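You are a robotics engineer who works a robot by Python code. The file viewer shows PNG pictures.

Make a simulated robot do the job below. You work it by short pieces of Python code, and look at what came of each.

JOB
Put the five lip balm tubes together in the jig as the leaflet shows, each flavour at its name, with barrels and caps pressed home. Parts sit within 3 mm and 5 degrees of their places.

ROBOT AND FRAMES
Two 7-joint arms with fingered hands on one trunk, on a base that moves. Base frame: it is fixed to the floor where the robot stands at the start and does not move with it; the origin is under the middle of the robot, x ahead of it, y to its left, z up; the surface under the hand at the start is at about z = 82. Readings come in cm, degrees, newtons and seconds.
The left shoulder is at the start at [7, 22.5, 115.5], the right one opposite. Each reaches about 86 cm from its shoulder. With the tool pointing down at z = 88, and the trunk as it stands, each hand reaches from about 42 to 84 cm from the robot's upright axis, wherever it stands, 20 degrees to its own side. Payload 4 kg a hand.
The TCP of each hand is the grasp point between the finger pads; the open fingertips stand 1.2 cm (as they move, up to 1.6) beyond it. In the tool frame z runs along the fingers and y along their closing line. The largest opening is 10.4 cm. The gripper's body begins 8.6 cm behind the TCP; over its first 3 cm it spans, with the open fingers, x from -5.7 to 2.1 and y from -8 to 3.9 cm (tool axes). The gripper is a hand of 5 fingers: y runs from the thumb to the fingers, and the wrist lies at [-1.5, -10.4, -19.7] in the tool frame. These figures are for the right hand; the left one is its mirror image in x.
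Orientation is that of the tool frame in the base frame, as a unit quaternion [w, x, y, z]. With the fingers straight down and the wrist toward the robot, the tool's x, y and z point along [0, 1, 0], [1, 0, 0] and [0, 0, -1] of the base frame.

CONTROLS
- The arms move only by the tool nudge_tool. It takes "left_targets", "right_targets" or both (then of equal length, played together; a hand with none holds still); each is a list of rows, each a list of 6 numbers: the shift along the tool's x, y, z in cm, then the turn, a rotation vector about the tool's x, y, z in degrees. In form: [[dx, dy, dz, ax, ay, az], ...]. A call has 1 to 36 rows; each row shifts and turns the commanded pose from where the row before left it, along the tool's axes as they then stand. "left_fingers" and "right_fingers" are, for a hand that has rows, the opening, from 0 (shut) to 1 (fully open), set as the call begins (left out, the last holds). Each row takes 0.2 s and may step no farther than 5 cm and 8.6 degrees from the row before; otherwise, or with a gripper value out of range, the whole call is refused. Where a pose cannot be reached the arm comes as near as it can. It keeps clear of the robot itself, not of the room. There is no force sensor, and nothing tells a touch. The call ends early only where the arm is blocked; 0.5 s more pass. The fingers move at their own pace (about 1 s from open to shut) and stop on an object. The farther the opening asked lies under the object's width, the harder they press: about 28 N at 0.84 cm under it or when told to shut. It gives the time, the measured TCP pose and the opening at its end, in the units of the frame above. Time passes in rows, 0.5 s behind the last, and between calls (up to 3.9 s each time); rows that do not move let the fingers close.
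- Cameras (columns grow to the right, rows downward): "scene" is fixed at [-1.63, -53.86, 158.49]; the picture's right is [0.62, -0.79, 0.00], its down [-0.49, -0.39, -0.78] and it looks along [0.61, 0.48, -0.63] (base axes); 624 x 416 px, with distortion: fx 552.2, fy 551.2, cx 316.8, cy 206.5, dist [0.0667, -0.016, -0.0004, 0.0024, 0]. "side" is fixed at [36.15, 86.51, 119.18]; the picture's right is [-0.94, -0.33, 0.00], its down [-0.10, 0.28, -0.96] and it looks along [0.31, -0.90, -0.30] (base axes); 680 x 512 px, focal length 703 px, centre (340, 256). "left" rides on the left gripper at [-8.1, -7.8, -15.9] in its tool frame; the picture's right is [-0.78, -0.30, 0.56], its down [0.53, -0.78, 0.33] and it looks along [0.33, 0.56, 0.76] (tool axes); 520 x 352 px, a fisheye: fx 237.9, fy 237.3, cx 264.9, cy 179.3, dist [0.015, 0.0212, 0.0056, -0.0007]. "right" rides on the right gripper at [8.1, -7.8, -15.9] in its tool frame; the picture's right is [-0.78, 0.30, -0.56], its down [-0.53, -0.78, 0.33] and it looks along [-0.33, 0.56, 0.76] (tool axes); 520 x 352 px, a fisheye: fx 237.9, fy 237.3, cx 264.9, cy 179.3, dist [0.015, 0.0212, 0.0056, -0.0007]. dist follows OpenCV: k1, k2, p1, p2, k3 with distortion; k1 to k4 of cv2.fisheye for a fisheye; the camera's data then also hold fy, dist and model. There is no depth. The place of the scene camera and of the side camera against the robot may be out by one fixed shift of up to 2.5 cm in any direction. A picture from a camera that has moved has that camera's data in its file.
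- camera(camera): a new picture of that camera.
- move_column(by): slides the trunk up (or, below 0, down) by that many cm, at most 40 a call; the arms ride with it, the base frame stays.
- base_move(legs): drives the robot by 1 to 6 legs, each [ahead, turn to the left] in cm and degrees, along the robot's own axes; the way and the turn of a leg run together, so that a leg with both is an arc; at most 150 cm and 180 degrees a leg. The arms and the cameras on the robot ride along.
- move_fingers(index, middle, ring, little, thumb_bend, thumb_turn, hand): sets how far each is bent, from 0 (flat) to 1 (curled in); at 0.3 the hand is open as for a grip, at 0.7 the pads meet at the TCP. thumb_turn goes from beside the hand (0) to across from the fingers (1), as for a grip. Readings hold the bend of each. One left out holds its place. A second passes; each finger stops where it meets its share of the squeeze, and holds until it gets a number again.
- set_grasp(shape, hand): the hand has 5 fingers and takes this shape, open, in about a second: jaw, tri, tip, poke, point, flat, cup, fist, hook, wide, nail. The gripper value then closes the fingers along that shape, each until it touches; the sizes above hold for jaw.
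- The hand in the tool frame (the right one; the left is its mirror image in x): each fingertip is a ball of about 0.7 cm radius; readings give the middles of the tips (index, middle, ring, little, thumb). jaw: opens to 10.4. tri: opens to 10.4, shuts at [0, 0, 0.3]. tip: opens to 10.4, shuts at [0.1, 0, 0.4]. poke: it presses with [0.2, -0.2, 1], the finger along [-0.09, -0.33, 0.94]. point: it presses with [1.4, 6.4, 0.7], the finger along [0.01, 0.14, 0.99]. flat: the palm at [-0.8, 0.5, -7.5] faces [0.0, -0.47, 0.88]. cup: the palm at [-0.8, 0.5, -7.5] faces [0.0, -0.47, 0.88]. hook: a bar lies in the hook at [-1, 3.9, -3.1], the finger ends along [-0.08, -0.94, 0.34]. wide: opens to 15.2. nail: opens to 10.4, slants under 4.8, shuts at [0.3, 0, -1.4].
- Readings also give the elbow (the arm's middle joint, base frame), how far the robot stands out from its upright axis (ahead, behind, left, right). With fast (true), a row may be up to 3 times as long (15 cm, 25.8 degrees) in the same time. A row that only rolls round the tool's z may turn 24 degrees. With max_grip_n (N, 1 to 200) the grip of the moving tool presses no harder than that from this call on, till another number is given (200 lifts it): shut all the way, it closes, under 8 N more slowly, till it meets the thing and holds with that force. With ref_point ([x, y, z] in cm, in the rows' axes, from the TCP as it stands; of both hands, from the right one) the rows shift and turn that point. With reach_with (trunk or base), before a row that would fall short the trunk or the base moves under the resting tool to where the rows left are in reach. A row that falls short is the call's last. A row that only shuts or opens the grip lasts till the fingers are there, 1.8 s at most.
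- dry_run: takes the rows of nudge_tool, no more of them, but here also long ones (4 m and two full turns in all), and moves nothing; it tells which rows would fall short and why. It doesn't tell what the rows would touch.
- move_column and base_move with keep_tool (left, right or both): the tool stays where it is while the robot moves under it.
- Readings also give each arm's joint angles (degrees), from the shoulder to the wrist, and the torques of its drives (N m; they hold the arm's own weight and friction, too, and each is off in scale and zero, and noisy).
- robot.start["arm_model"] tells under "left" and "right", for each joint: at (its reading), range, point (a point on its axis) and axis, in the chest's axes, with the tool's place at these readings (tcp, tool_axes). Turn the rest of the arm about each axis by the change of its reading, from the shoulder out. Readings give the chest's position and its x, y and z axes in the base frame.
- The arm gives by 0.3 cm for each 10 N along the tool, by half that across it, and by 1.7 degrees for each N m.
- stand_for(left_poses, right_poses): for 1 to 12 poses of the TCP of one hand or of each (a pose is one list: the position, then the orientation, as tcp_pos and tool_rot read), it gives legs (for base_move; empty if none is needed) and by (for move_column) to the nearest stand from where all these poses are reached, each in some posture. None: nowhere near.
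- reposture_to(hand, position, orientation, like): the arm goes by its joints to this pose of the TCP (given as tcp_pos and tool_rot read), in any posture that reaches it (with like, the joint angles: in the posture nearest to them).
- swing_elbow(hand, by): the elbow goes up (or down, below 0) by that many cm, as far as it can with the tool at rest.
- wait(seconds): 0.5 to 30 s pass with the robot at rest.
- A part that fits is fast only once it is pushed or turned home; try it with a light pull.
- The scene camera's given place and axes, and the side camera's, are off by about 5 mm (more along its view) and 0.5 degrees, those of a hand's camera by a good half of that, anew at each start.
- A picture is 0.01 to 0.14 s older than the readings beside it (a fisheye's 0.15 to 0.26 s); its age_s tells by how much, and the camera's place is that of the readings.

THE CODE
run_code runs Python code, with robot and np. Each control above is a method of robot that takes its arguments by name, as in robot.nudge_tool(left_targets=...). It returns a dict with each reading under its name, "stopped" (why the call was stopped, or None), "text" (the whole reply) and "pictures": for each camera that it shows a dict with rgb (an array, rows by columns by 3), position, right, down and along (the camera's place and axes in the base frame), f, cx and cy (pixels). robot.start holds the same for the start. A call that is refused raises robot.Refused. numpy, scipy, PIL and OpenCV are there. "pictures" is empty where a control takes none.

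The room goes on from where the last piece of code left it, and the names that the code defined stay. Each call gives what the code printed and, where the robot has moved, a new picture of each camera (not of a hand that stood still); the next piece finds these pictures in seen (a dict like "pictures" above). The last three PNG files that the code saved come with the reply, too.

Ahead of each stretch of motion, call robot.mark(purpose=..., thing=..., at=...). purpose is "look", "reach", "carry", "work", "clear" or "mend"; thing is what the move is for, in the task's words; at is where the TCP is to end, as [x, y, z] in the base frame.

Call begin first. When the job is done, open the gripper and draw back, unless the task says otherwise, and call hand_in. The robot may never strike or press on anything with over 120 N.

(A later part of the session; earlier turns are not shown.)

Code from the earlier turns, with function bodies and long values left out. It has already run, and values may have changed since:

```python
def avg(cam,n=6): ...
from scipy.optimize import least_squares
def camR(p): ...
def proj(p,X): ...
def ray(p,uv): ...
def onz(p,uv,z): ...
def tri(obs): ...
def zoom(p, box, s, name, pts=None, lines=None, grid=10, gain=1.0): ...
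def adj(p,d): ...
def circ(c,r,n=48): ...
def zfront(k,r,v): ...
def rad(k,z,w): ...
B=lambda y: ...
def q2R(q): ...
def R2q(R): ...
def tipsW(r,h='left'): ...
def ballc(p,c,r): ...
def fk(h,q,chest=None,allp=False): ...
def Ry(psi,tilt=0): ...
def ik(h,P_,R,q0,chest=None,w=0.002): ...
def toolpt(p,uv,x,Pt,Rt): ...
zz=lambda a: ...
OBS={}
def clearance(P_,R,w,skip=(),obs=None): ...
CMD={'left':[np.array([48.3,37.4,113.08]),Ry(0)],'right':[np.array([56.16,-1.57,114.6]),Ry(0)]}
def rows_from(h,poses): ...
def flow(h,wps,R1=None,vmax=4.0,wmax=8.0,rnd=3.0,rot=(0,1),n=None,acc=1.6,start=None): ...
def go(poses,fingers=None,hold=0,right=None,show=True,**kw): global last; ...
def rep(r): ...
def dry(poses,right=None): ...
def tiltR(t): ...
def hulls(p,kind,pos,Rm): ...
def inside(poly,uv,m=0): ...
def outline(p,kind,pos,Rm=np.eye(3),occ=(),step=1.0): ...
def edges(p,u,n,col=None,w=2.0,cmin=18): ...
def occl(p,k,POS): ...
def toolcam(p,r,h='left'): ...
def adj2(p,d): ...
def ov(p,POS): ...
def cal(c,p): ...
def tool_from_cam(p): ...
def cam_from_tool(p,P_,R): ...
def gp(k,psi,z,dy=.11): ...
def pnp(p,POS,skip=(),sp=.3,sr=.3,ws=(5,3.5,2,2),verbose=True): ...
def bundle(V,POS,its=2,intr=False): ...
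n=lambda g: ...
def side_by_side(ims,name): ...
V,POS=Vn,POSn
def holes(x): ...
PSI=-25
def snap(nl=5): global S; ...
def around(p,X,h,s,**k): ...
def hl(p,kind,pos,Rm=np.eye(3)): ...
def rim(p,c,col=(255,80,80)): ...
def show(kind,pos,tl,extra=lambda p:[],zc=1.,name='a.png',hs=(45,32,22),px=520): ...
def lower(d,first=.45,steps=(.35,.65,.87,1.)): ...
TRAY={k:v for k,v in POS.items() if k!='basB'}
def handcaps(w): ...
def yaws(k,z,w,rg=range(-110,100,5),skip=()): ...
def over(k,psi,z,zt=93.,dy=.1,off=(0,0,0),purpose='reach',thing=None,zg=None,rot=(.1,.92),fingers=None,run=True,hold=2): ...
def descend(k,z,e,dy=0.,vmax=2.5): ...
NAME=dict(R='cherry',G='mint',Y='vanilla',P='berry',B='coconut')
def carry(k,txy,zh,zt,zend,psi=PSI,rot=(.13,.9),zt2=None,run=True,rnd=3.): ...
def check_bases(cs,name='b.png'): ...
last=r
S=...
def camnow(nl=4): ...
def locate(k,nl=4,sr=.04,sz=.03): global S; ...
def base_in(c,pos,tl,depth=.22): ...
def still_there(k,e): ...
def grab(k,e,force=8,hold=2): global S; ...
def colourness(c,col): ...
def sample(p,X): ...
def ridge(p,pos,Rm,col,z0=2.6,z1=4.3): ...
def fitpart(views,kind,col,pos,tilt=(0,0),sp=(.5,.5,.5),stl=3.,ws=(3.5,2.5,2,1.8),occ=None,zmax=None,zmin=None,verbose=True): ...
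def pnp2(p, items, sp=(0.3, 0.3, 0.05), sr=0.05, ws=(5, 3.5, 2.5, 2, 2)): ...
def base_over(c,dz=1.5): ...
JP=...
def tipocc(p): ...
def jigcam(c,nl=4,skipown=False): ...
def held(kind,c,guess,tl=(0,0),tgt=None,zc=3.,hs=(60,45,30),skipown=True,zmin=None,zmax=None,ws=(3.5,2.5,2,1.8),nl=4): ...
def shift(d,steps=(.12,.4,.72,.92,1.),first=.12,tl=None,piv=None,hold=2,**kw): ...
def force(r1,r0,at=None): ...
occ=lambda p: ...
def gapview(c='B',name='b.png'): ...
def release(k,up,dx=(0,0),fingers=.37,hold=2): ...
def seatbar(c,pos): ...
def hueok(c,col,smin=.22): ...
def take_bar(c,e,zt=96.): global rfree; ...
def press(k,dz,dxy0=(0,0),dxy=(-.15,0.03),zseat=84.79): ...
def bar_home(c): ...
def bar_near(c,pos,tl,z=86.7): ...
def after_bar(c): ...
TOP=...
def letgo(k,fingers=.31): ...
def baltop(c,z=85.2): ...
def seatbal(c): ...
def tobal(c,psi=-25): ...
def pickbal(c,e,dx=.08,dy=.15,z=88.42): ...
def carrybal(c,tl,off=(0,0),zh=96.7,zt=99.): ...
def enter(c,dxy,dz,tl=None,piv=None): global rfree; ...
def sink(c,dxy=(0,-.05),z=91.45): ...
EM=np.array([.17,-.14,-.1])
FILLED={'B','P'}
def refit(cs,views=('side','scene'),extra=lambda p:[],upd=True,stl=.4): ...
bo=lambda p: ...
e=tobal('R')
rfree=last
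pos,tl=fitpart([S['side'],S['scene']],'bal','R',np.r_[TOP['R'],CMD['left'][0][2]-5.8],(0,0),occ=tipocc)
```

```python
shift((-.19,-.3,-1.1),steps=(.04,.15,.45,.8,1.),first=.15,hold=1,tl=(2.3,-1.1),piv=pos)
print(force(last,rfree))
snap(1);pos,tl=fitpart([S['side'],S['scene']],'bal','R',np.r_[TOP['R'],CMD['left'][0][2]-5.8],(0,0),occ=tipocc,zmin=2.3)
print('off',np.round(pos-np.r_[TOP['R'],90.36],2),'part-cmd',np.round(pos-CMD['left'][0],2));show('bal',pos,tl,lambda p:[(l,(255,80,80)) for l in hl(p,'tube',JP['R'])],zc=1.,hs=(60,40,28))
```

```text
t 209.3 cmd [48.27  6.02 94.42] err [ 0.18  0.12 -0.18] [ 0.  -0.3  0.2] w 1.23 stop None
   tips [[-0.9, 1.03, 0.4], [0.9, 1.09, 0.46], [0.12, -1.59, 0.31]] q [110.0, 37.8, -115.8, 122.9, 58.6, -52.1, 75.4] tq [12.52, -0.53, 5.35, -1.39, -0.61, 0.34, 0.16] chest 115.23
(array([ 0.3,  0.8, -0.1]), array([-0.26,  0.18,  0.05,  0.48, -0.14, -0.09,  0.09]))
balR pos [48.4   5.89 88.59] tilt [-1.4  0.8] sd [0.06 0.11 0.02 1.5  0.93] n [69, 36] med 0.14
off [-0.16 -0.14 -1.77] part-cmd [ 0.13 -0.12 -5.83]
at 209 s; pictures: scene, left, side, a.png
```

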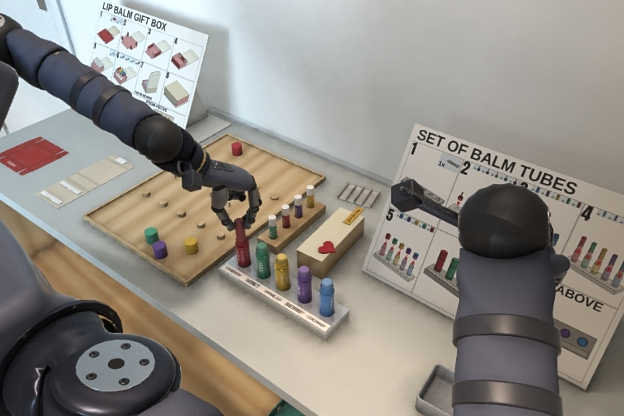

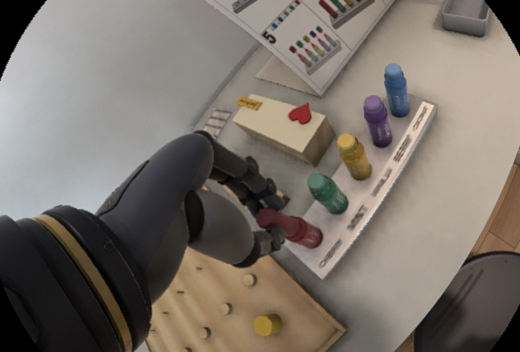

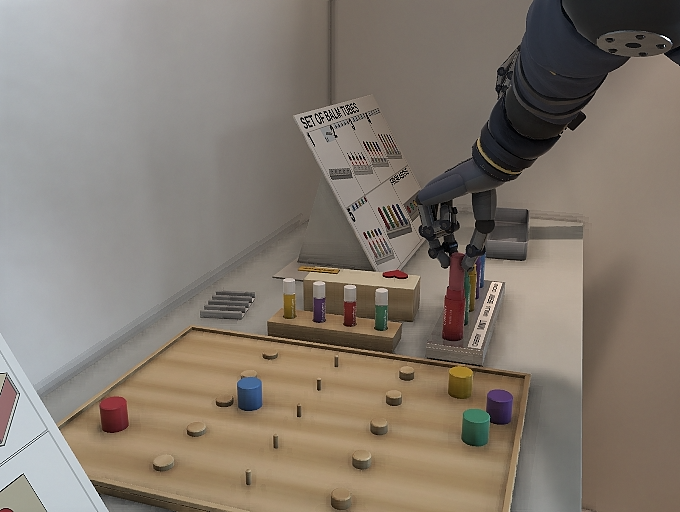

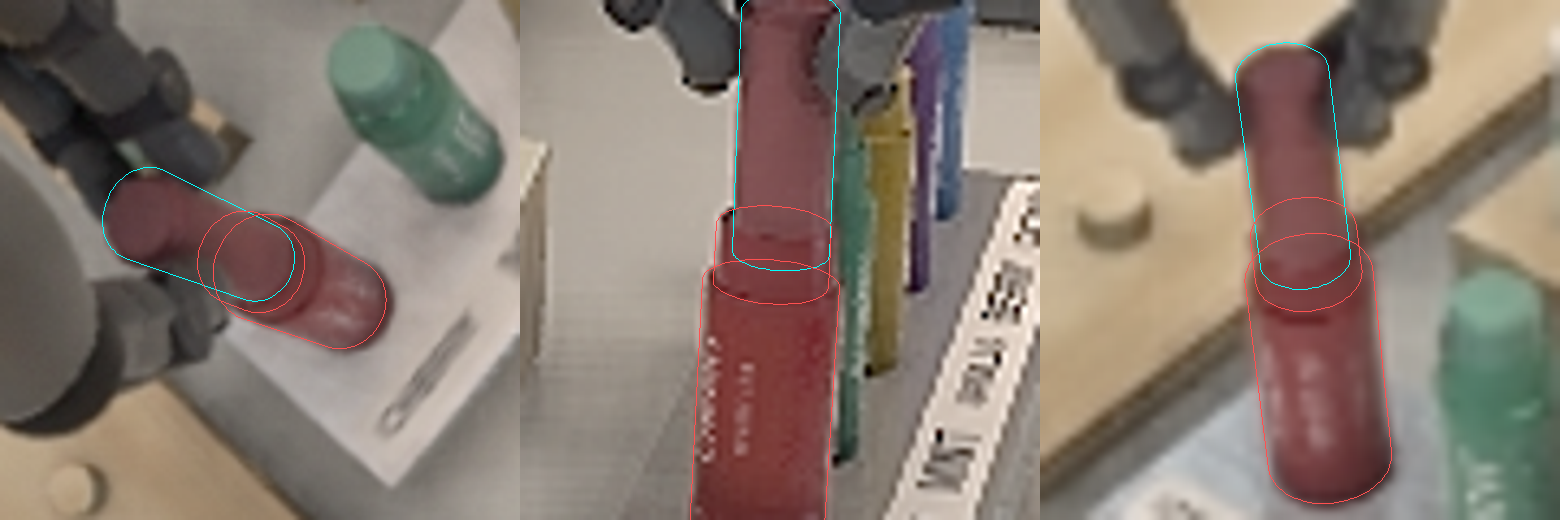

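```python
shift((.08,-.03,91.7-CMD['left'][0][2]),steps=(.15,.42,.7,.9,1.),first=.42,hold=0)
F=force(last,rfree);print(F);assert F[0][2]<4.5
letgo('balR',fingers=.35);pos=baltop('R');FILLED.add('R');refit('BPYGR',views=('side','scene','left'))
```

```text
t 210.6 cmd [48.35  5.99 91.7 ] err [0.12 0.13 0.17] [ 0.1 -0.4  0.1] w 1.23 stop None
   tips [[-0.9, 1.03, 0.4], [0.96, 1.08, 0.37], [-0.01, -1.62, 0.31]] q [107.1, 37.0, -117.5, 122.4, 53.6, -51.1, 78.1] tq [11.31, -0.57, 4.31, -0.73, -0.24, 0.0, 0.08] chest 115.29
(array([ 2.1, -0.8,  1.3]), array([-0.46, -0.05,  0.18,  0.49, -0.15, -0.14,  0.08]))
t 212.3 cmd [48.35  5.99 91.7 ] err [ 0.04  0.04 -0.13] [ 0.1 -0.2  0.2] w 3.51 stop None
   tips [[-0.98, 2.52, 0.38], [0.92, 2.52, 0.41], [0.0, -2.59, 0.28]] q [106.9, 37.0, -117.5, 122.3, 53.4, -51.1, 78.2] tq [13.08, -1.02, 5.35, -1.2, -0.49, 0.16, 0.11] chest 115.28
pnp n 357 med 0.226 d [-0.06 -0.06 -0.1   0.24 -0.02  0.38]
balR pos [48.56  5.89 85.22] tilt [-0.2  0.2] sd [0.11 0.15 0.02 1.46 1.16] n [36, 25, 56] med 0.13
top [48.57  5.92 91.4 ]
fullB pos [ 48.9  -14.    83.41] tilt [-0.2  0.1] sd [0.03 0.04 0.03 0.44 0.34] n [9, 76, 130] med 0.14
   top [ 48.92 -13.98  90.38] was [ 48.91 -13.99]
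fullP pos [48.78 -9.09 83.4 ] tilt [-0.6 -0.2] sd [0.03 0.03 0.03 0.32 0.3 ] n [21, 82, 144] med 0.15
   top [48.75 -9.02 90.37] was [48.8  -9.04]
fullY pos [48.67 -3.99 83.46] tilt [-0.7 -0.3] sd [0.04 0.03 0.03 0.33 0.4 ] n [42, 76, 120] med 0.16
   top [48.63 -3.91 90.42] was [48.65 -3.92]
fullG pos [48.74  0.94 83.45] tilt [ 0.  -0.5] sd [0.04 0.03 0.03 0.27 0.4 ] n [59, 74, 111] med 0.22
   top [48.68  0.94 90.42] was [48.7   0.95]
fullR pos [48.61  5.95 83.44] tilt [ 0.3 -0.2] sd [0.02 0.02 0.02 0.22 0.23] n [167, 84, 121] med 0.15
   top [48.58  5.92 90.41] was [48.55  6.04]
at 212 s; pictures: scene, left, side, a.png
```

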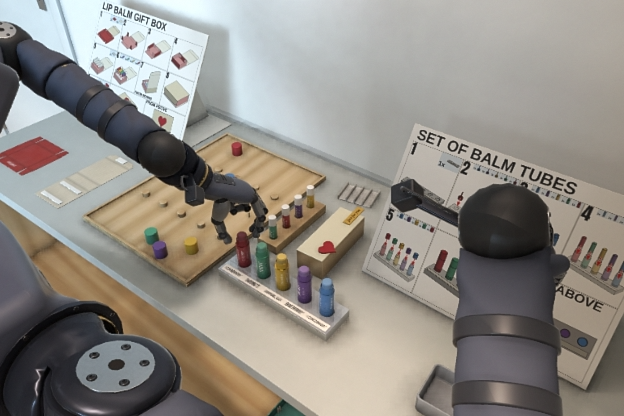

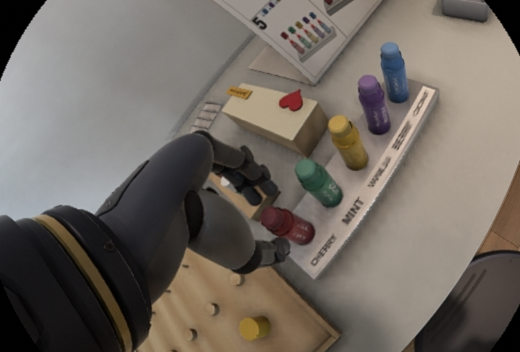

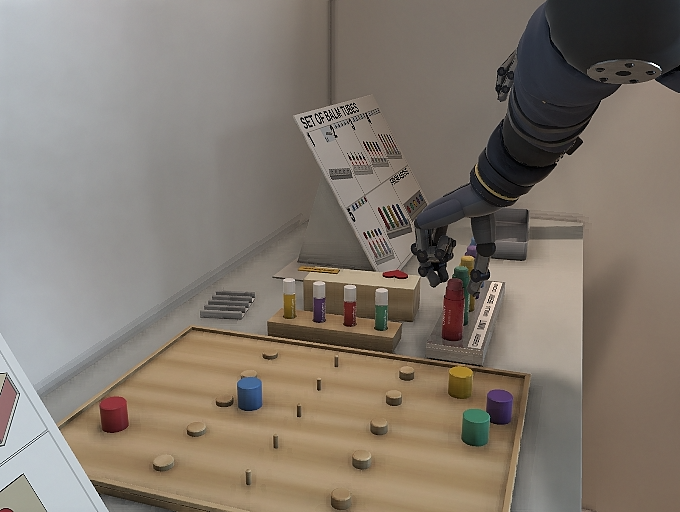

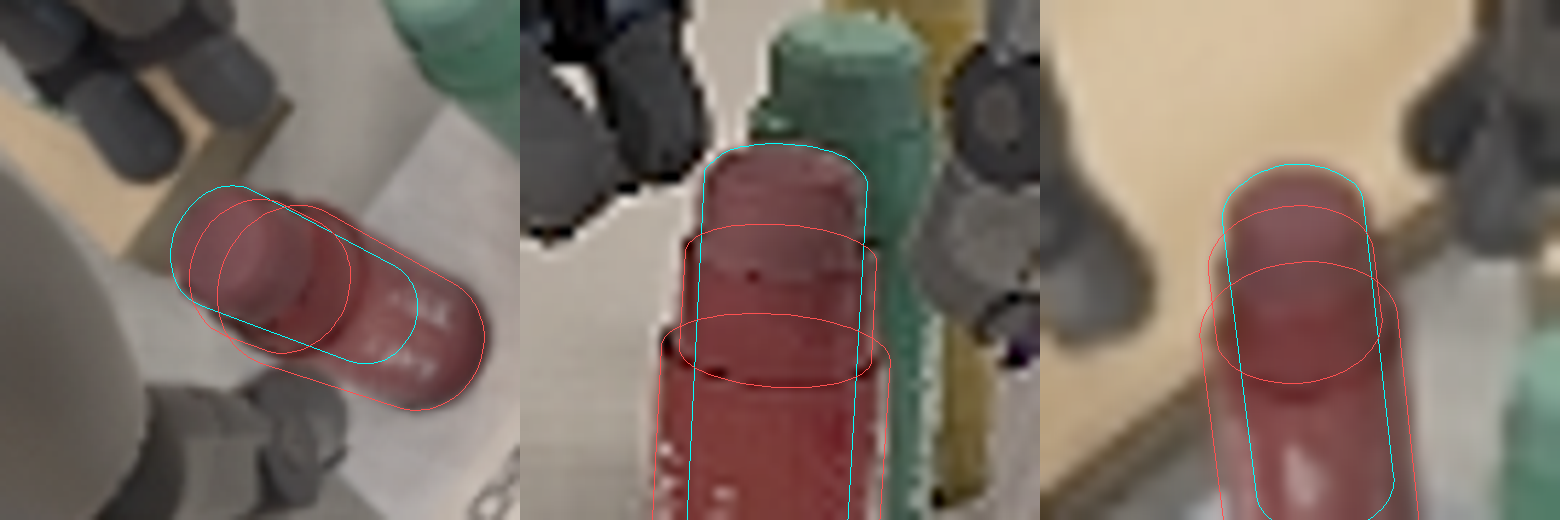

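```python
for c in 'BPYGR':
    k='cap'+c
    pos,tl=fitpart([S['side'],S['scene']],'cap',c,POS[k].copy(),ws=(2.5,2,1.8),stl=.5,sp=(.3,.3,.02),occ=(lambda p:hl(p,'cap',POS['capG'])) if c=='P' else None)
    print('   d',np.round(pos-POS[k],2))
print([k for k in OBS])
for c in 'BPYGR': yaws('cap'+c,84.7,3.7,range(-80,50,10))
yaws('capP',84.7,3.7,range(-80,50,10),skip=['capY']);yaws('capP',84.7,3.7,range(-80,50,10),skip=['capY','capG'])
```

```text
capB pos [65.98 27.81 82.61] tilt [-1.8 -0.8] sd [0.04 0.07 0.03 1.45 0.91] n [148, 16] med 0.09
   d [ 0.02 -0.04  0.01]
capP pos [40.78 21.7  82.6 ] tilt [-0.4 -0.1] sd [0.02 0.04 0.02 1.29 0.54] n [125, 47] med 0.07
   d [-0.   -0.01  0.  ]
capY pos [45.46 17.75 82.6 ] tilt [-1.4 -0.8] sd [0.02 0.05 0.02 1.67 0.75] n [140, 78] med 0.13
   d [ 0.01 -0.01 -0.  ]
capG pos [42.46 26.45 82.6 ] tilt [ 0.  -0.5] sd [0.02 0.03 0.01 0.81 0.64] n [125, 54] med 0.07
   d [ 0.02 -0.01 -0.  ]
capR pos [76.8  36.19 82.6 ] tilt [-0.5 -0.2] sd [0.02 0.03 0.02 0.94 0.72] n [160, 62] med 0.09
   d [ 0.01 -0.01 -0.  ]
['capB', 'capG', 'capP', 'capR', 'capY', 'p1', 'p2', 'p4', 'p5', 'q1', 'q2', 'q3', 'q4', 'q5', 'w1', 'w2', 'w3', 'w4', 'p3', 'rim', 'block', 'jB', 'jP', 'jY', 'jG', 'jR']
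capB -80:1.7 -70:1.5 -60:1.1 -50:0.8 -40:0.5 -30:0.4 -20:0.4 -10:0.4 0:0.4 10:0.4 20:0.4 30:0.4 40:0.4
capP -80:0.8 -70:0.5 -60:0.1 -50:-0.1 -40:0.1 -30:0.3 -20:0.3 -10:0.5 0:0.5 10:0.5 20:0.5 30:0.3 40:-0.3
capY -80:2.1 -70:1.7 -60:1.3 -50:1.1 -40:1.0 -30:1.1 -20:1.4 -10:1.7 0:2.0 10:2.0 20:2.2 30:2.5 40:2.7
capG -80:-0.5 -70:-0.1 -60:0.5 -50:1.1 -40:1.5 -30:1.3 -20:1.1 -10:1.0 0:1.0 10:1.0 20:1.1 30:1.2 40:0.8
capR -80:2.9 -70:2.5 -60:2.2 -50:1.9 -40:1.6 -30:1.5 -20:1.4 -10:1.4 0:1.5 10:1.6 20:1.5 30:1.6 40:1.7
capP -80:0.8 -70:1.0 -60:0.7 -50:0.6 -40:0.5 -30:0.5 -20:0.5 -10:0.5 0:0.5 10:0.5 20:0.5 30:0.3 40:-0.3
capP -80:1.2 -70:1.0 -60:0.7 -50:0.6 -40:0.5 -30:0.5 -20:0.5 -10:0.5 0:0.5 10:0.5 20:0.5 30:0.5 40:0.5
at 212 s; pictures: none, as the robot has not moved
```

```python
def tocap(c,psi,zl=95.6,zm=91.,run=True,fingers=.37,z=87.1):
    k='cap'+c;g=gp(k,psi,z,0)-[.17,-.08,0];P0=CMD['left'][0]
    pl=flow('left',[np.r_[P0[:2],zl],np.r_[g[:2],zm],g],Ry(psi),rnd=2.6,vmax=4.4,rot=(.15,.9))
    print(len(pl),'rows',[float(round(clearance(a,b,3.9)[0],1)) for a,b in pl])
    if not run:return dry(pl+[(np.r_[g[:2],84.7],Ry(psi))])
    robot.mark(purpose='reach',thing=NAME[c]+' cap',at=[float(v) for v in np.round(np.r_[POS[k][:2],84.7],1)])
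    go(pl,hold=2,fingers=fingers)
    return locate(k)
tocap('B',-50,run=False)
```

```text
11 rows [1.2, 3.0, 4.4, 5.1, 6.6, 8.7, 7.9, 5.6, 3.7, 1.8, 1.2]
every row is in reach
left fingertips at the last pose, as now bent (base frame): [[66.8, 25.5, 84.3], [68.2, 26.7, 84.3], [67.4, 30.2, 90.3], [68.3, 30.9, 91.0], [64.2, 30.0, 84.4]]
at 212 s; pictures: scene, side
```

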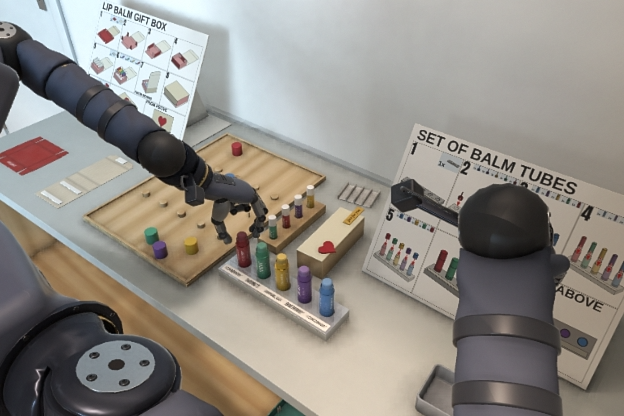

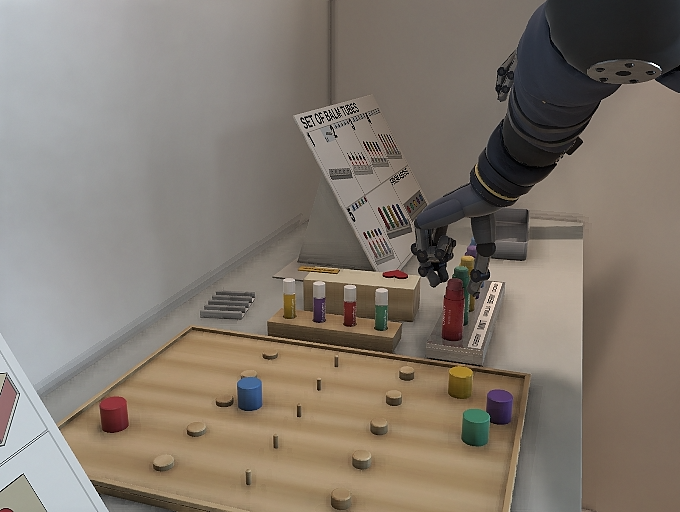

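```python
e=tocap('B',-50)
```

```text
11 rows [1.2, 3.0, 4.4, 5.1, 6.6, 8.7, 7.9, 5.6, 3.7, 1.8, 1.2]
t 215.0 cmd [65.79 27.94 87.1 ] err [ 0.03  0.18 -0.04] [-0.2 -0.1  0.2] w 3.67 stop None
   tips [[-0.94, 2.59, 0.35], [1.0, 2.57, 0.41], [0.13, -2.71, 0.35]] q [89.0, 46.1, -105.2, 65.9, 121.9, -45.1, -44.2] tq [16.02, 0.74, 5.23, -1.05, 0.4, 0.61, 0.15] chest 115.36
pnp n 147 med 0.075 d [ 0.03 -0.12 -0.04  0.01 -0.01  0.26 -0.14]
tool-cmd [ 0.22  0.03 -0.17] [-0.1  -0.05  0.38] tool-reading [ 0.19 -0.15 -0.13] part in tool [-0.11  0.05  4.33]
at 215 s; pictures: scene, left, side, a.png
```

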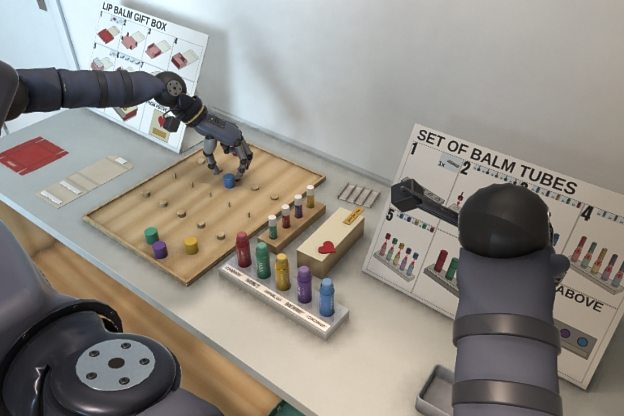

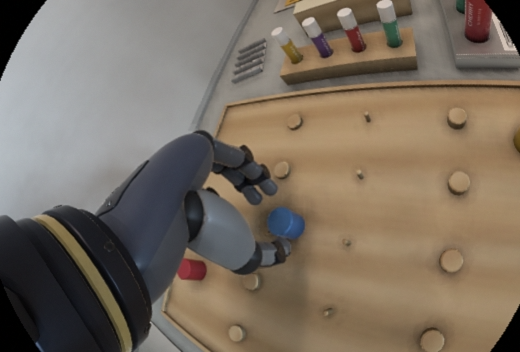

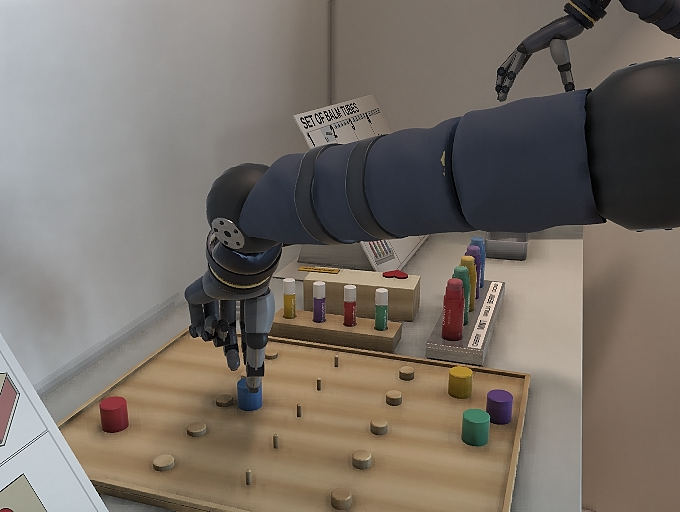

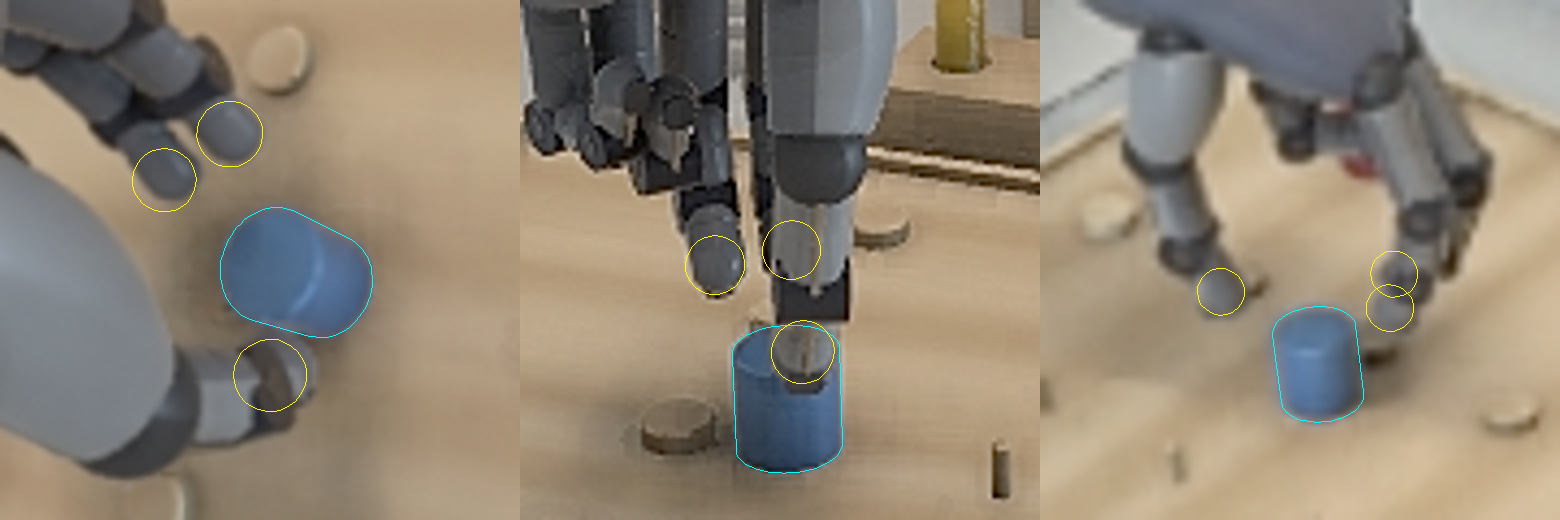

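```python
def pickcap(c,e,dx=0.,dy=0.,z=84.68,force=20):
    k='cap'+c;P0,R=CMD['left'];g=np.r_[POS[k][:2],z]-R[:,1]*dy-R[:,0]*dx-e*[1,1,0]
    go(flow('left',[np.r_[g[:2],P0[2]-.8],g],vmax=2.,acc=.8,rnd=.6),hold=0)
    a=grab(k,e,force=force)
    pos,tl=fitpart([S['side'],S['scene'],S['left']],'cap',c,POS[k].copy(),occ=tipocc,ws=(3,2.5,2,1.8))
    print('moved',np.round(pos-POS[k],2),'in tool',np.round((pos-a)@R,2));return a,pos,tl
TRAYALL=dict(TRAY)
a,pos,tl=pickcap('B',.8*e+.2*EM)
```

```text
t 216.1 cmd [65.75 27.86 84.68] err [ 0.26 -0.12  0.02] [-0.1 -0.1  0.2] w 3.67 stop None
   tips [[-0.94, 2.59, 0.35], [1.0, 2.57, 0.41], [0.13, -2.71, 0.35]] q [86.1, 45.2, -104.4, 64.5, 121.7, -43.5, -45.5] tq [15.65, 0.58, 5.18, -0.97, 0.42, 0.59, 0.12] chest 115.36
colour share 1.0
t 217.8 cmd [65.75 27.86 84.68] err [ 0.26 -0.11 -0.03] [-0.1 -0.1  0.2] w 1.63 stop None
   tips [[-0.92, 1.34, 0.44], [0.86, 1.61, 0.39], [0.05, -1.72, 0.3]] q [86.0, 45.2, -104.4, 64.5, 121.7, -43.4, -45.5] tq [15.92, 0.59, 5.29, -1.12, 0.51, 0.49, 0.09] chest 115.36
pnp n 30 med 0.072 d [-0.06  0.2   0.    0.   -0.    0.   -0.1 ]
tool-cmd [ 0.36  0.02 -0.13] part in tool [-0.12 -0.09  1.95]
capB pos [66.16 27.89 82.64] tilt [2.8 0.9] sd [0.02 0.02 0.02 0.69 1.05] n [94, 40, 116] med 0.13
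moved [0.21 0.03 0.04] in tool [0.05 0.03 1.91]
at 218 s; pictures: scene, left, side, a.png
```

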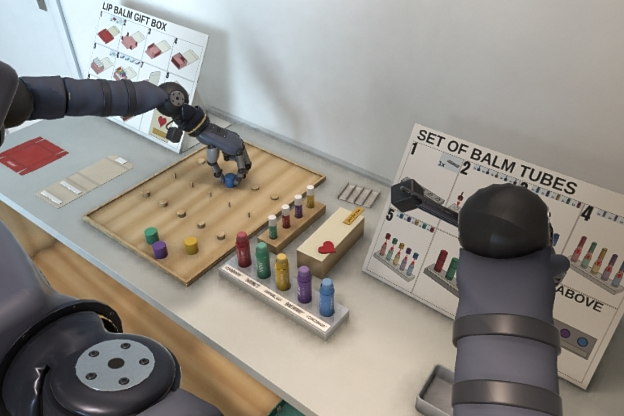

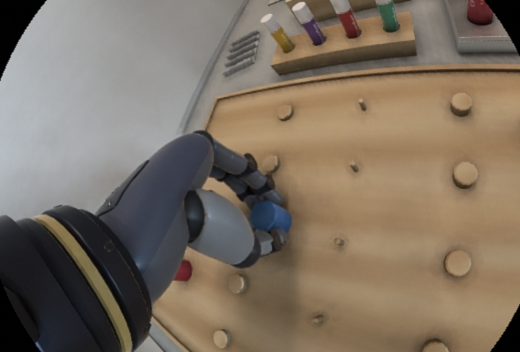

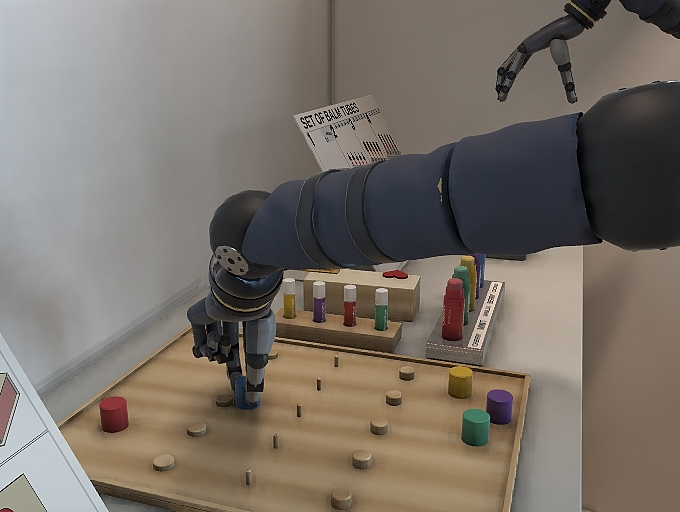

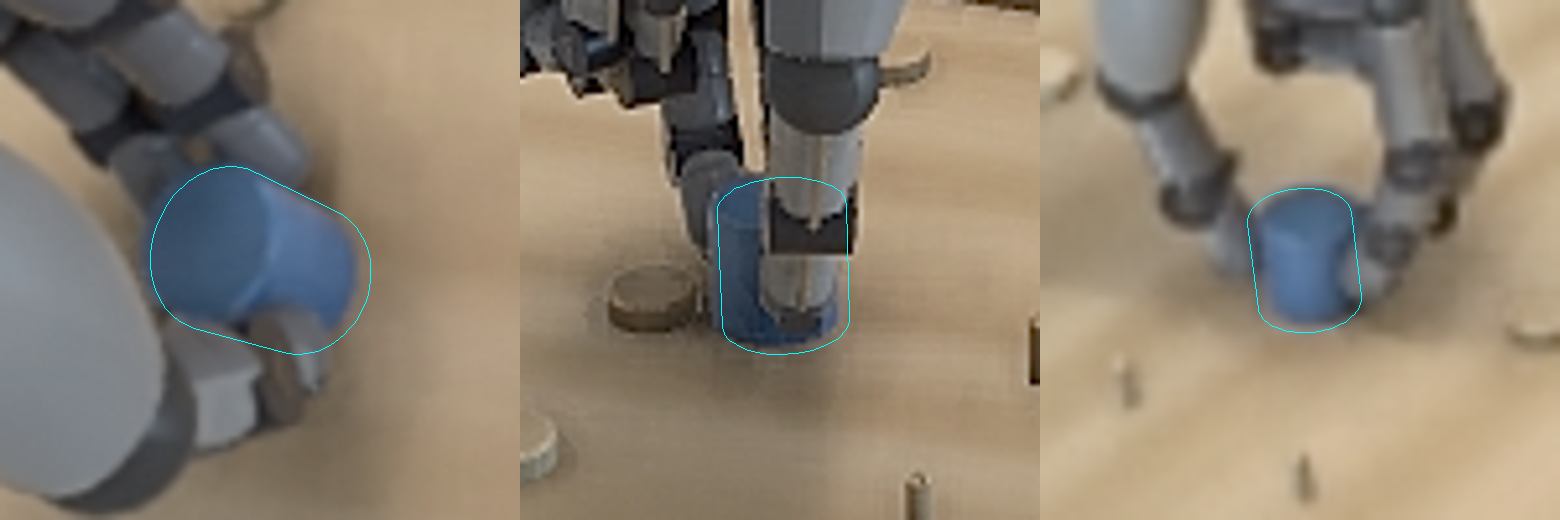

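```python
def carrycap(c,tl,off=(0,0),zh=94.0,zt=93.,zt2=96.3,psi=PSI):
    P0,R0=CMD['left'];Rz=Ry(psi)@R0.T;tl2=(Rz@np.r_[tl,0])[:2]
    R1=tiltR(-tl2)@Ry(psi);t=np.r_[TOP[c]-np.array(off),zh]-[.15,-.03,0]
    pl=flow('left',[np.r_[P0[:2],zt],np.r_[t[:2],zt2],t],R1,rot=(.15,.9),rnd=2.8,vmax=4.3)
    ob=np.array([o for kk,L in OBS.items() for o in L])
    cl=[float(round((np.hypot(np.maximum(np.hypot(*(ob[:,:2]-a[:2]).T)-ob[:,2]-1.3,0),np.maximum(a[2]-2.1-ob[:,3],0))).min(),1)) for a,b in pl]
    print(len(pl),'rows, cap clearance',cl,'hand',min(clearance(a,b,2.4,['j'+c]) for a,b in pl[1:]))
    robot.mark(purpose='carry',thing=NAME[c]+' cap',at=[float(v) for v in np.round(np.r_[TOP[c],91.9],1)])
    go(pl,hold=2)
    return heldcap(c,np.r_[TOP[c],CMD['left'][0][2]-2.05])
def heldcap(c,guess,tl=(0,0),zmin=None,ws=(4,3,2.5,2,1.8)):
    snap(2);S['left']=jigcam(c,4,True)
    pos,t1=fitpart([S['side'],S['scene']],'cap',c,guess,tl,occ=tipocc,ws=ws,zmin=zmin)
    p2,t2=fitpart([S['side'],S['scene'],S['left']],'cap',c,pos,t1,occ=tipocc,ws=ws[2:],zmin=zmin)
    print('off',np.round(p2-np.r_[TOP[c],89.18],2),'part-cmd',np.round(p2-CMD['left'][0],2))
    show('cap',p2,t2,lambda p:[(l,(255,80,80)) for l in hl(p,'full',JP[c])],zc=0.3,hs=(50,26,20));return p2,t2
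pos,tl=carrycap('B',tl*.9)
```

```text
15 rows, cap clearance [1.2, 4.1, 7.9, 8.7, 9.9, 6.5, 3.7, 3.4, 4.3, 3.9, 2.7, 2.4, 2.6, 1.2, 0.5] hand (np.float64(3.1084901565300296), 'jY')
t 221.6 cmd [ 48.77 -13.95  94.  ] err [ 0.37 -0.03  0.17] [ 0.1 -0.  -0.2] w 1.51 stop None
   tips [[-0.99, 1.36, 0.49], [0.77, 1.42, 0.26], [-0.09, -1.72, 0.3]] q [110.3, 0.1, -113.8, 99.6, 63.3, -54.9, 89.8] tq [13.67, 1.51, 5.29, -3.21, -0.5, 0.07, 0.04] chest 115.37
pnp n 259 med 0.203 d [-0.47 -0.03 -0.61  0.57 -0.95  0.14]
capB pos [ 49.19 -14.12  92.03] tilt [-1.3 -1.1] sd [0.03 0.05 0.02 1.79 1.57] n [68, 51] med 0.16
capB pos [ 49.19 -14.18  92.01] tilt [-4.  -0.9] sd [0.03 0.04 0.02 1.34 1.69] n [68, 52, 39] med 0.24
off [ 0.27 -0.2   2.83] part-cmd [ 0.42 -0.23 -1.99]
at 222 s; pictures: scene, left, side, a.png
```

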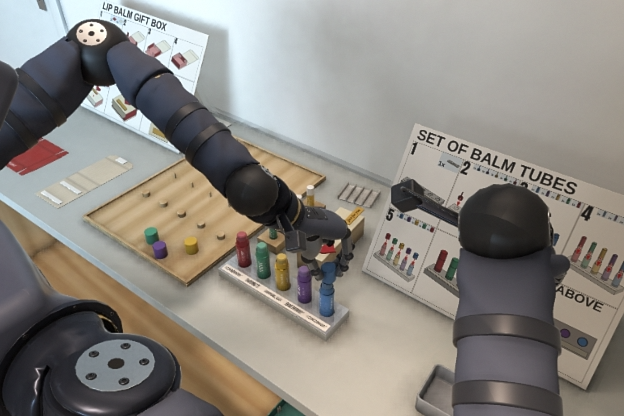

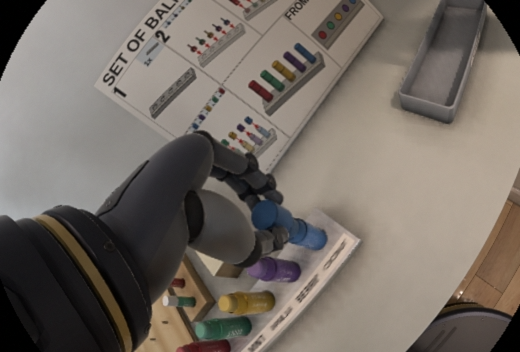

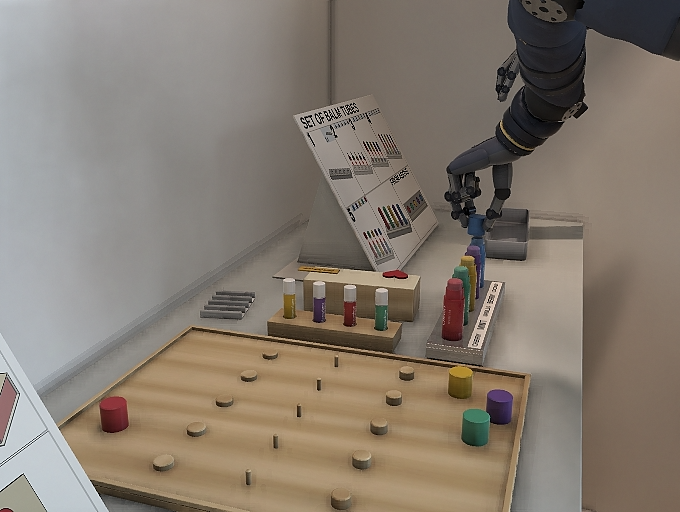

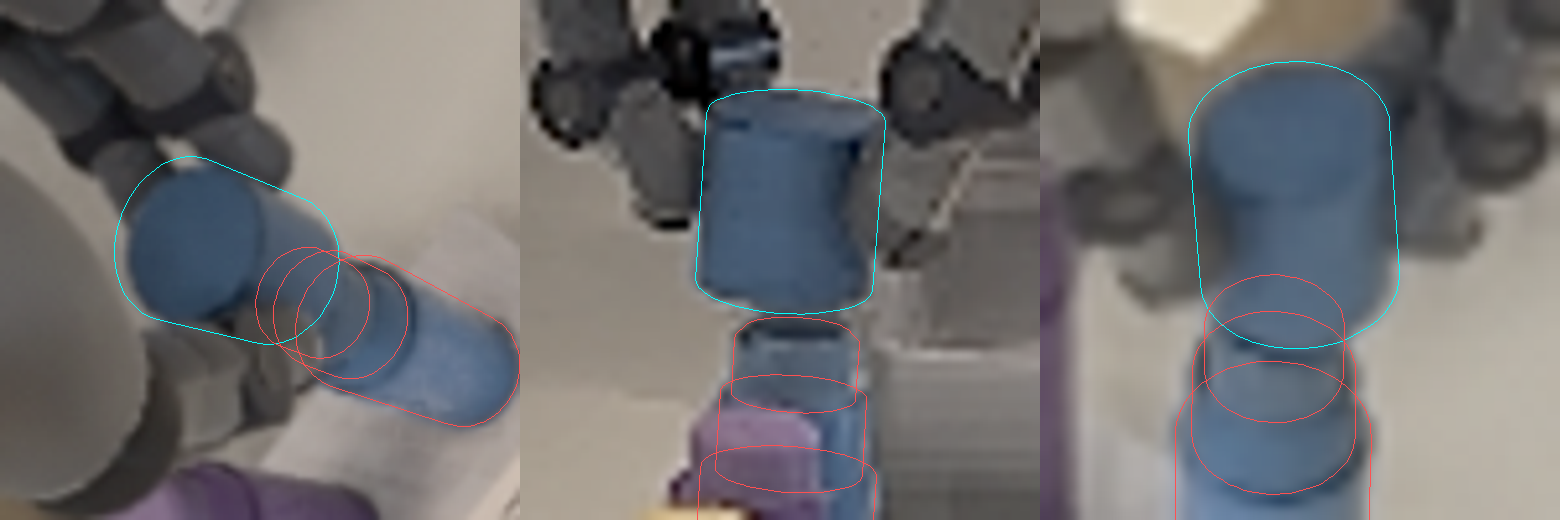

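```python
def pnp2(p,items,sp=(.2,.2,.15),sr=.3,ws=(5,3.5,2.5,2,2)):
    p0=p;d=np.zeros(6)
    for w in ws:
        p=adj2(p0,d);W=[];U=[];N=[]
        for kind,col,pos,tl,z0,z1 in items:
            Rm=tiltR(tl);L,u,n=outline(p,kind,pos,Rm,step=1.);off,ok=edges(p,u,n,col,w=w);ok&=(np.hypot(L[:,0],L[:,1])>.5)&(L[:,2]>=z0)&(L[:,2]<=z1)
            W.append(L[ok]@Rm.T+pos);U.append((u+n*off[:,None])[ok]);N.append(n[ok])
        W,U,N=map(np.concatenate,(W,U,N))
        f=lambda x:np.r_[(((proj(adj2(p0,x),W)-U)*N).sum(1)-.15)/.3,np.tile(np.r_[x[:3]/np.array(sp),x[3:6]/sr]*3/10,100)]
        s=least_squares(f,d,loss='cauchy');d=s.x
    print('pnp n',len(W),'med',round(np.median(np.abs(s.fun[:len(W)]))*.3,3),'d',np.round(d,2))
    return adj2(p0,d)
pos,tl=heldcap('B',np.array([49.19,-14.12,92.03]))
```

```text
pnp n 255 med 0.23 d [-0.19  0.13 -0.19  0.    0.11 -0.03]
capB pos [ 49.2  -14.13  92.03] tilt [-1.3 -1.2] sd [0.03 0.05 0.02 1.76 1.6 ] n [68, 52] med 0.17
capB pos [ 49.22 -14.15  92.01] tilt [-1.7 -5.3] sd [0.03 0.05 0.03 1.47 1.24] n [62, 51, 90] med 0.24
off [ 0.3  -0.17  2.83] part-cmd [ 0.45 -0.2  -1.99]
at 222 s; pictures: a.png
```

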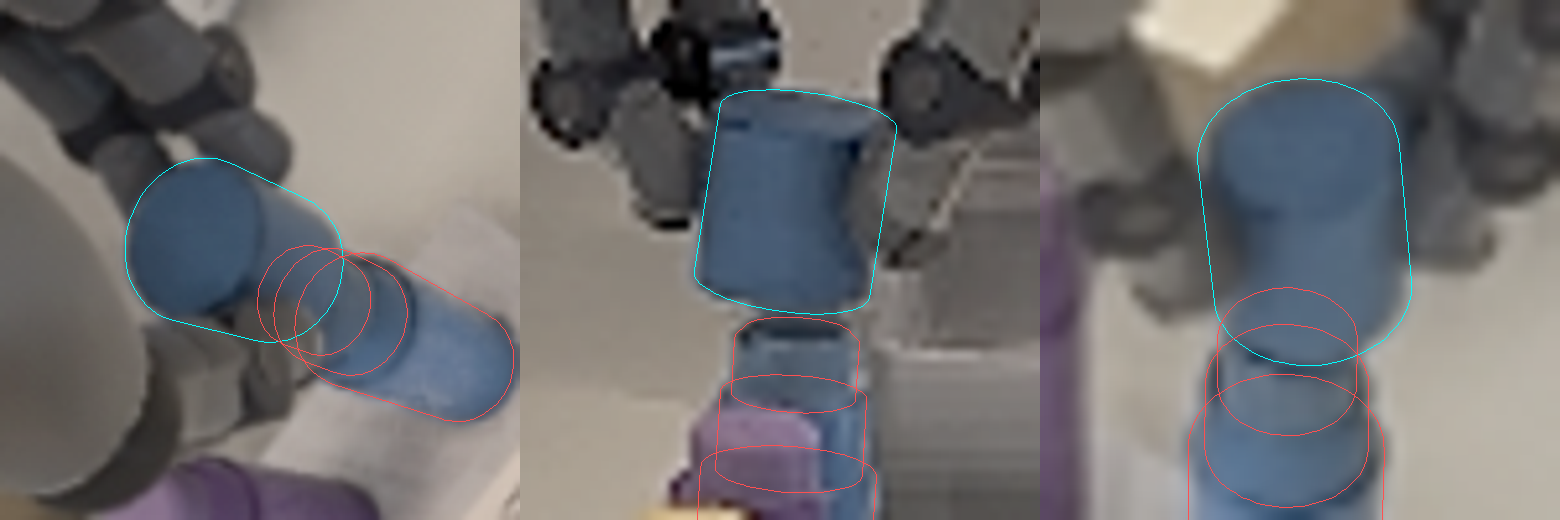

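```python
def heldcap(c,guess,tl=(0,0),zmin=None,ws=(4,3,2.5,2,1.8)):
    snap(2);S['left']=jigcam(c,4,True)
    pos,t1=fitpart([S['side'],S['scene']],'cap',c,guess,tl,occ=tipocc,ws=ws,zmin=zmin)
    p2,t2=fitpart([S['left']],'cap',c,pos,t1,occ=tipocc,ws=ws[1:],zmin=zmin)
    print('off',np.round(pos-np.r_[TOP[c],89.18],2),'part-cmd',np.round(pos-CMD['left'][0],2))
    show('cap',pos,t1,lambda p:[(l,(255,80,80)) for l in hl(p,'full',JP[c])],zc=0.3,hs=(50,26,20));return pos,t1
rfree=last
shift((-.22,.11,-1.3),steps=(.05,.18,.5,.82,1.),first=.18,hold=2,tl=(-1.2,-1.2),piv=np.array([49.2,-14.13,92.03]))
print(force(last,rfree))
pos,tl=heldcap('B',np.r_[TOP['B'],90.7])
```

```text
t 223.1 cmd [ 48.59 -13.88  92.71] err [ 0.04  0.05 -0.06] [-0.  -0.4  0.1] w 1.52 stop None
   tips [[-0.99, 1.36, 0.49], [0.92, 1.52, 0.45], [-0.09, -1.71, 0.32]] q [109.0, -0.7, -114.5, 99.0, 63.2, -55.2, 89.7] tq [13.99, 1.92, 4.92, -2.64, -0.56, -0.07, 0.14] chest 115.38
(array([ 0.1, -0.7, -0.2]), array([ 0.25,  0.21, -0.23,  0.55, -0.09, -0.03,  0.12]))
pnp n 253 med 0.266 d [ 0.01  0.08 -0.15 -0.04 -0.04 -0.14]
capB pos [ 48.92 -14.12  90.54] tilt [-4.7 -0.6] sd [0.04 0.06 0.02 1.74 1.73] n [59, 39] med 0.15
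capB pos [ 49.28 -14.02  90.  ] tilt [-4.7  0.7] sd [0.12 0.06 0.13 1.66 3.2 ] n [92] med 0.14
off [-0.   -0.14  1.36] part-cmd [ 0.33 -0.24 -2.17]
at 223 s; pictures: scene, left, side, a.png
```

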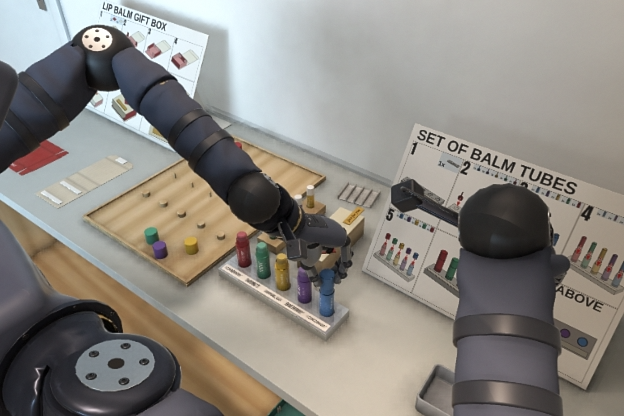

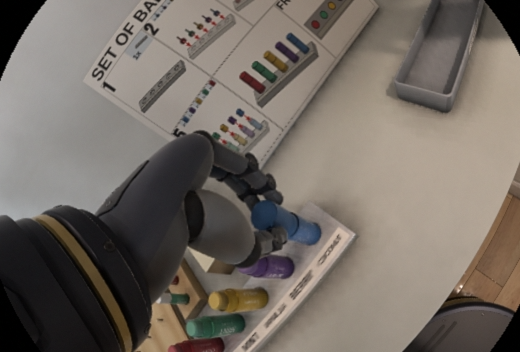

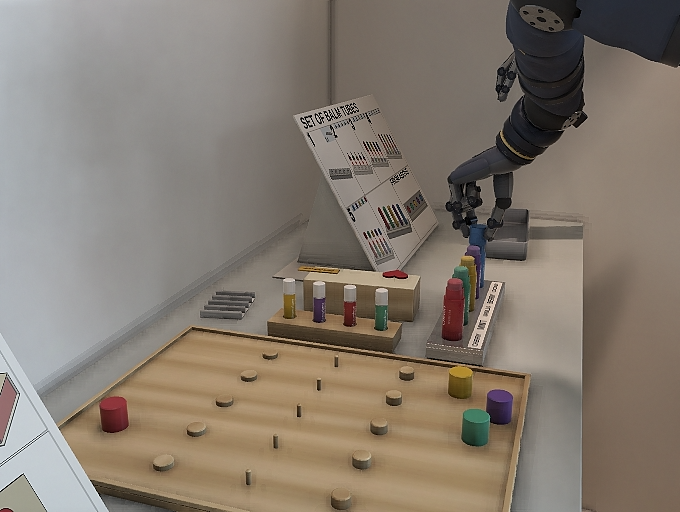

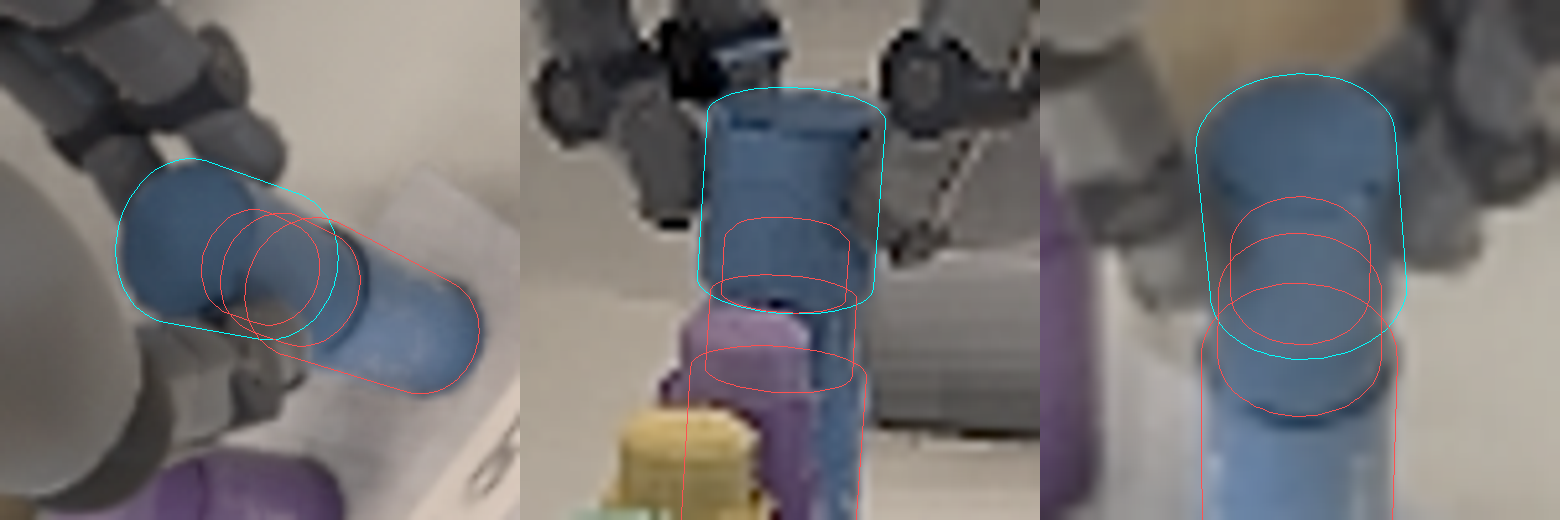

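```python
S={'left':cam_from_tool(avg('left',10),CMD['left'][0]+[.1,0,-.2],CMD['left'][1]),'side':cal('side',avg('side',8)),'scene':cal('scene',avg('scene',8))}
def capl(p,pos,tl,col=(0,255,255)):
    Rm=tiltR(tl);return [(proj(p,(np.r_[circ(np.array([0,0,z]),1.29,40),circ(np.array([0,0,z]),1.29,40)[:1]])@Rm.T+pos),col) for z in (0,2.61)]
c0=pos+[0,0,1.3]
side_by_side([around(S[v],c0,h,260/h,gain=1.6,grid=0) for v,h in (('left',32),('side',16),('scene',15))],'a.png')
pu=c0-[0,0,1.3]+tiltR(tl)@[0,0,1.3]-[0,0,1.3]
side_by_side([around(S[v],c0,h,260/h,gain=1.6,grid=0,lines=capl(S[v],pos,tl)+capl(S[v],pu,(0,0),(255,255,0))) for v,h in (('left',32),('side',16),('scene',15))],'b.png')
print(last['left_fingertips'])
```

```text
[[-0.99, 1.36, 0.49], [0.92, 1.52, 0.45], [2.52, -0.5, -6.57], [3.67, -0.58, -7.13], [-0.09, -1.71, 0.32]]
at 223 s; pictures: a.png, b.png
```

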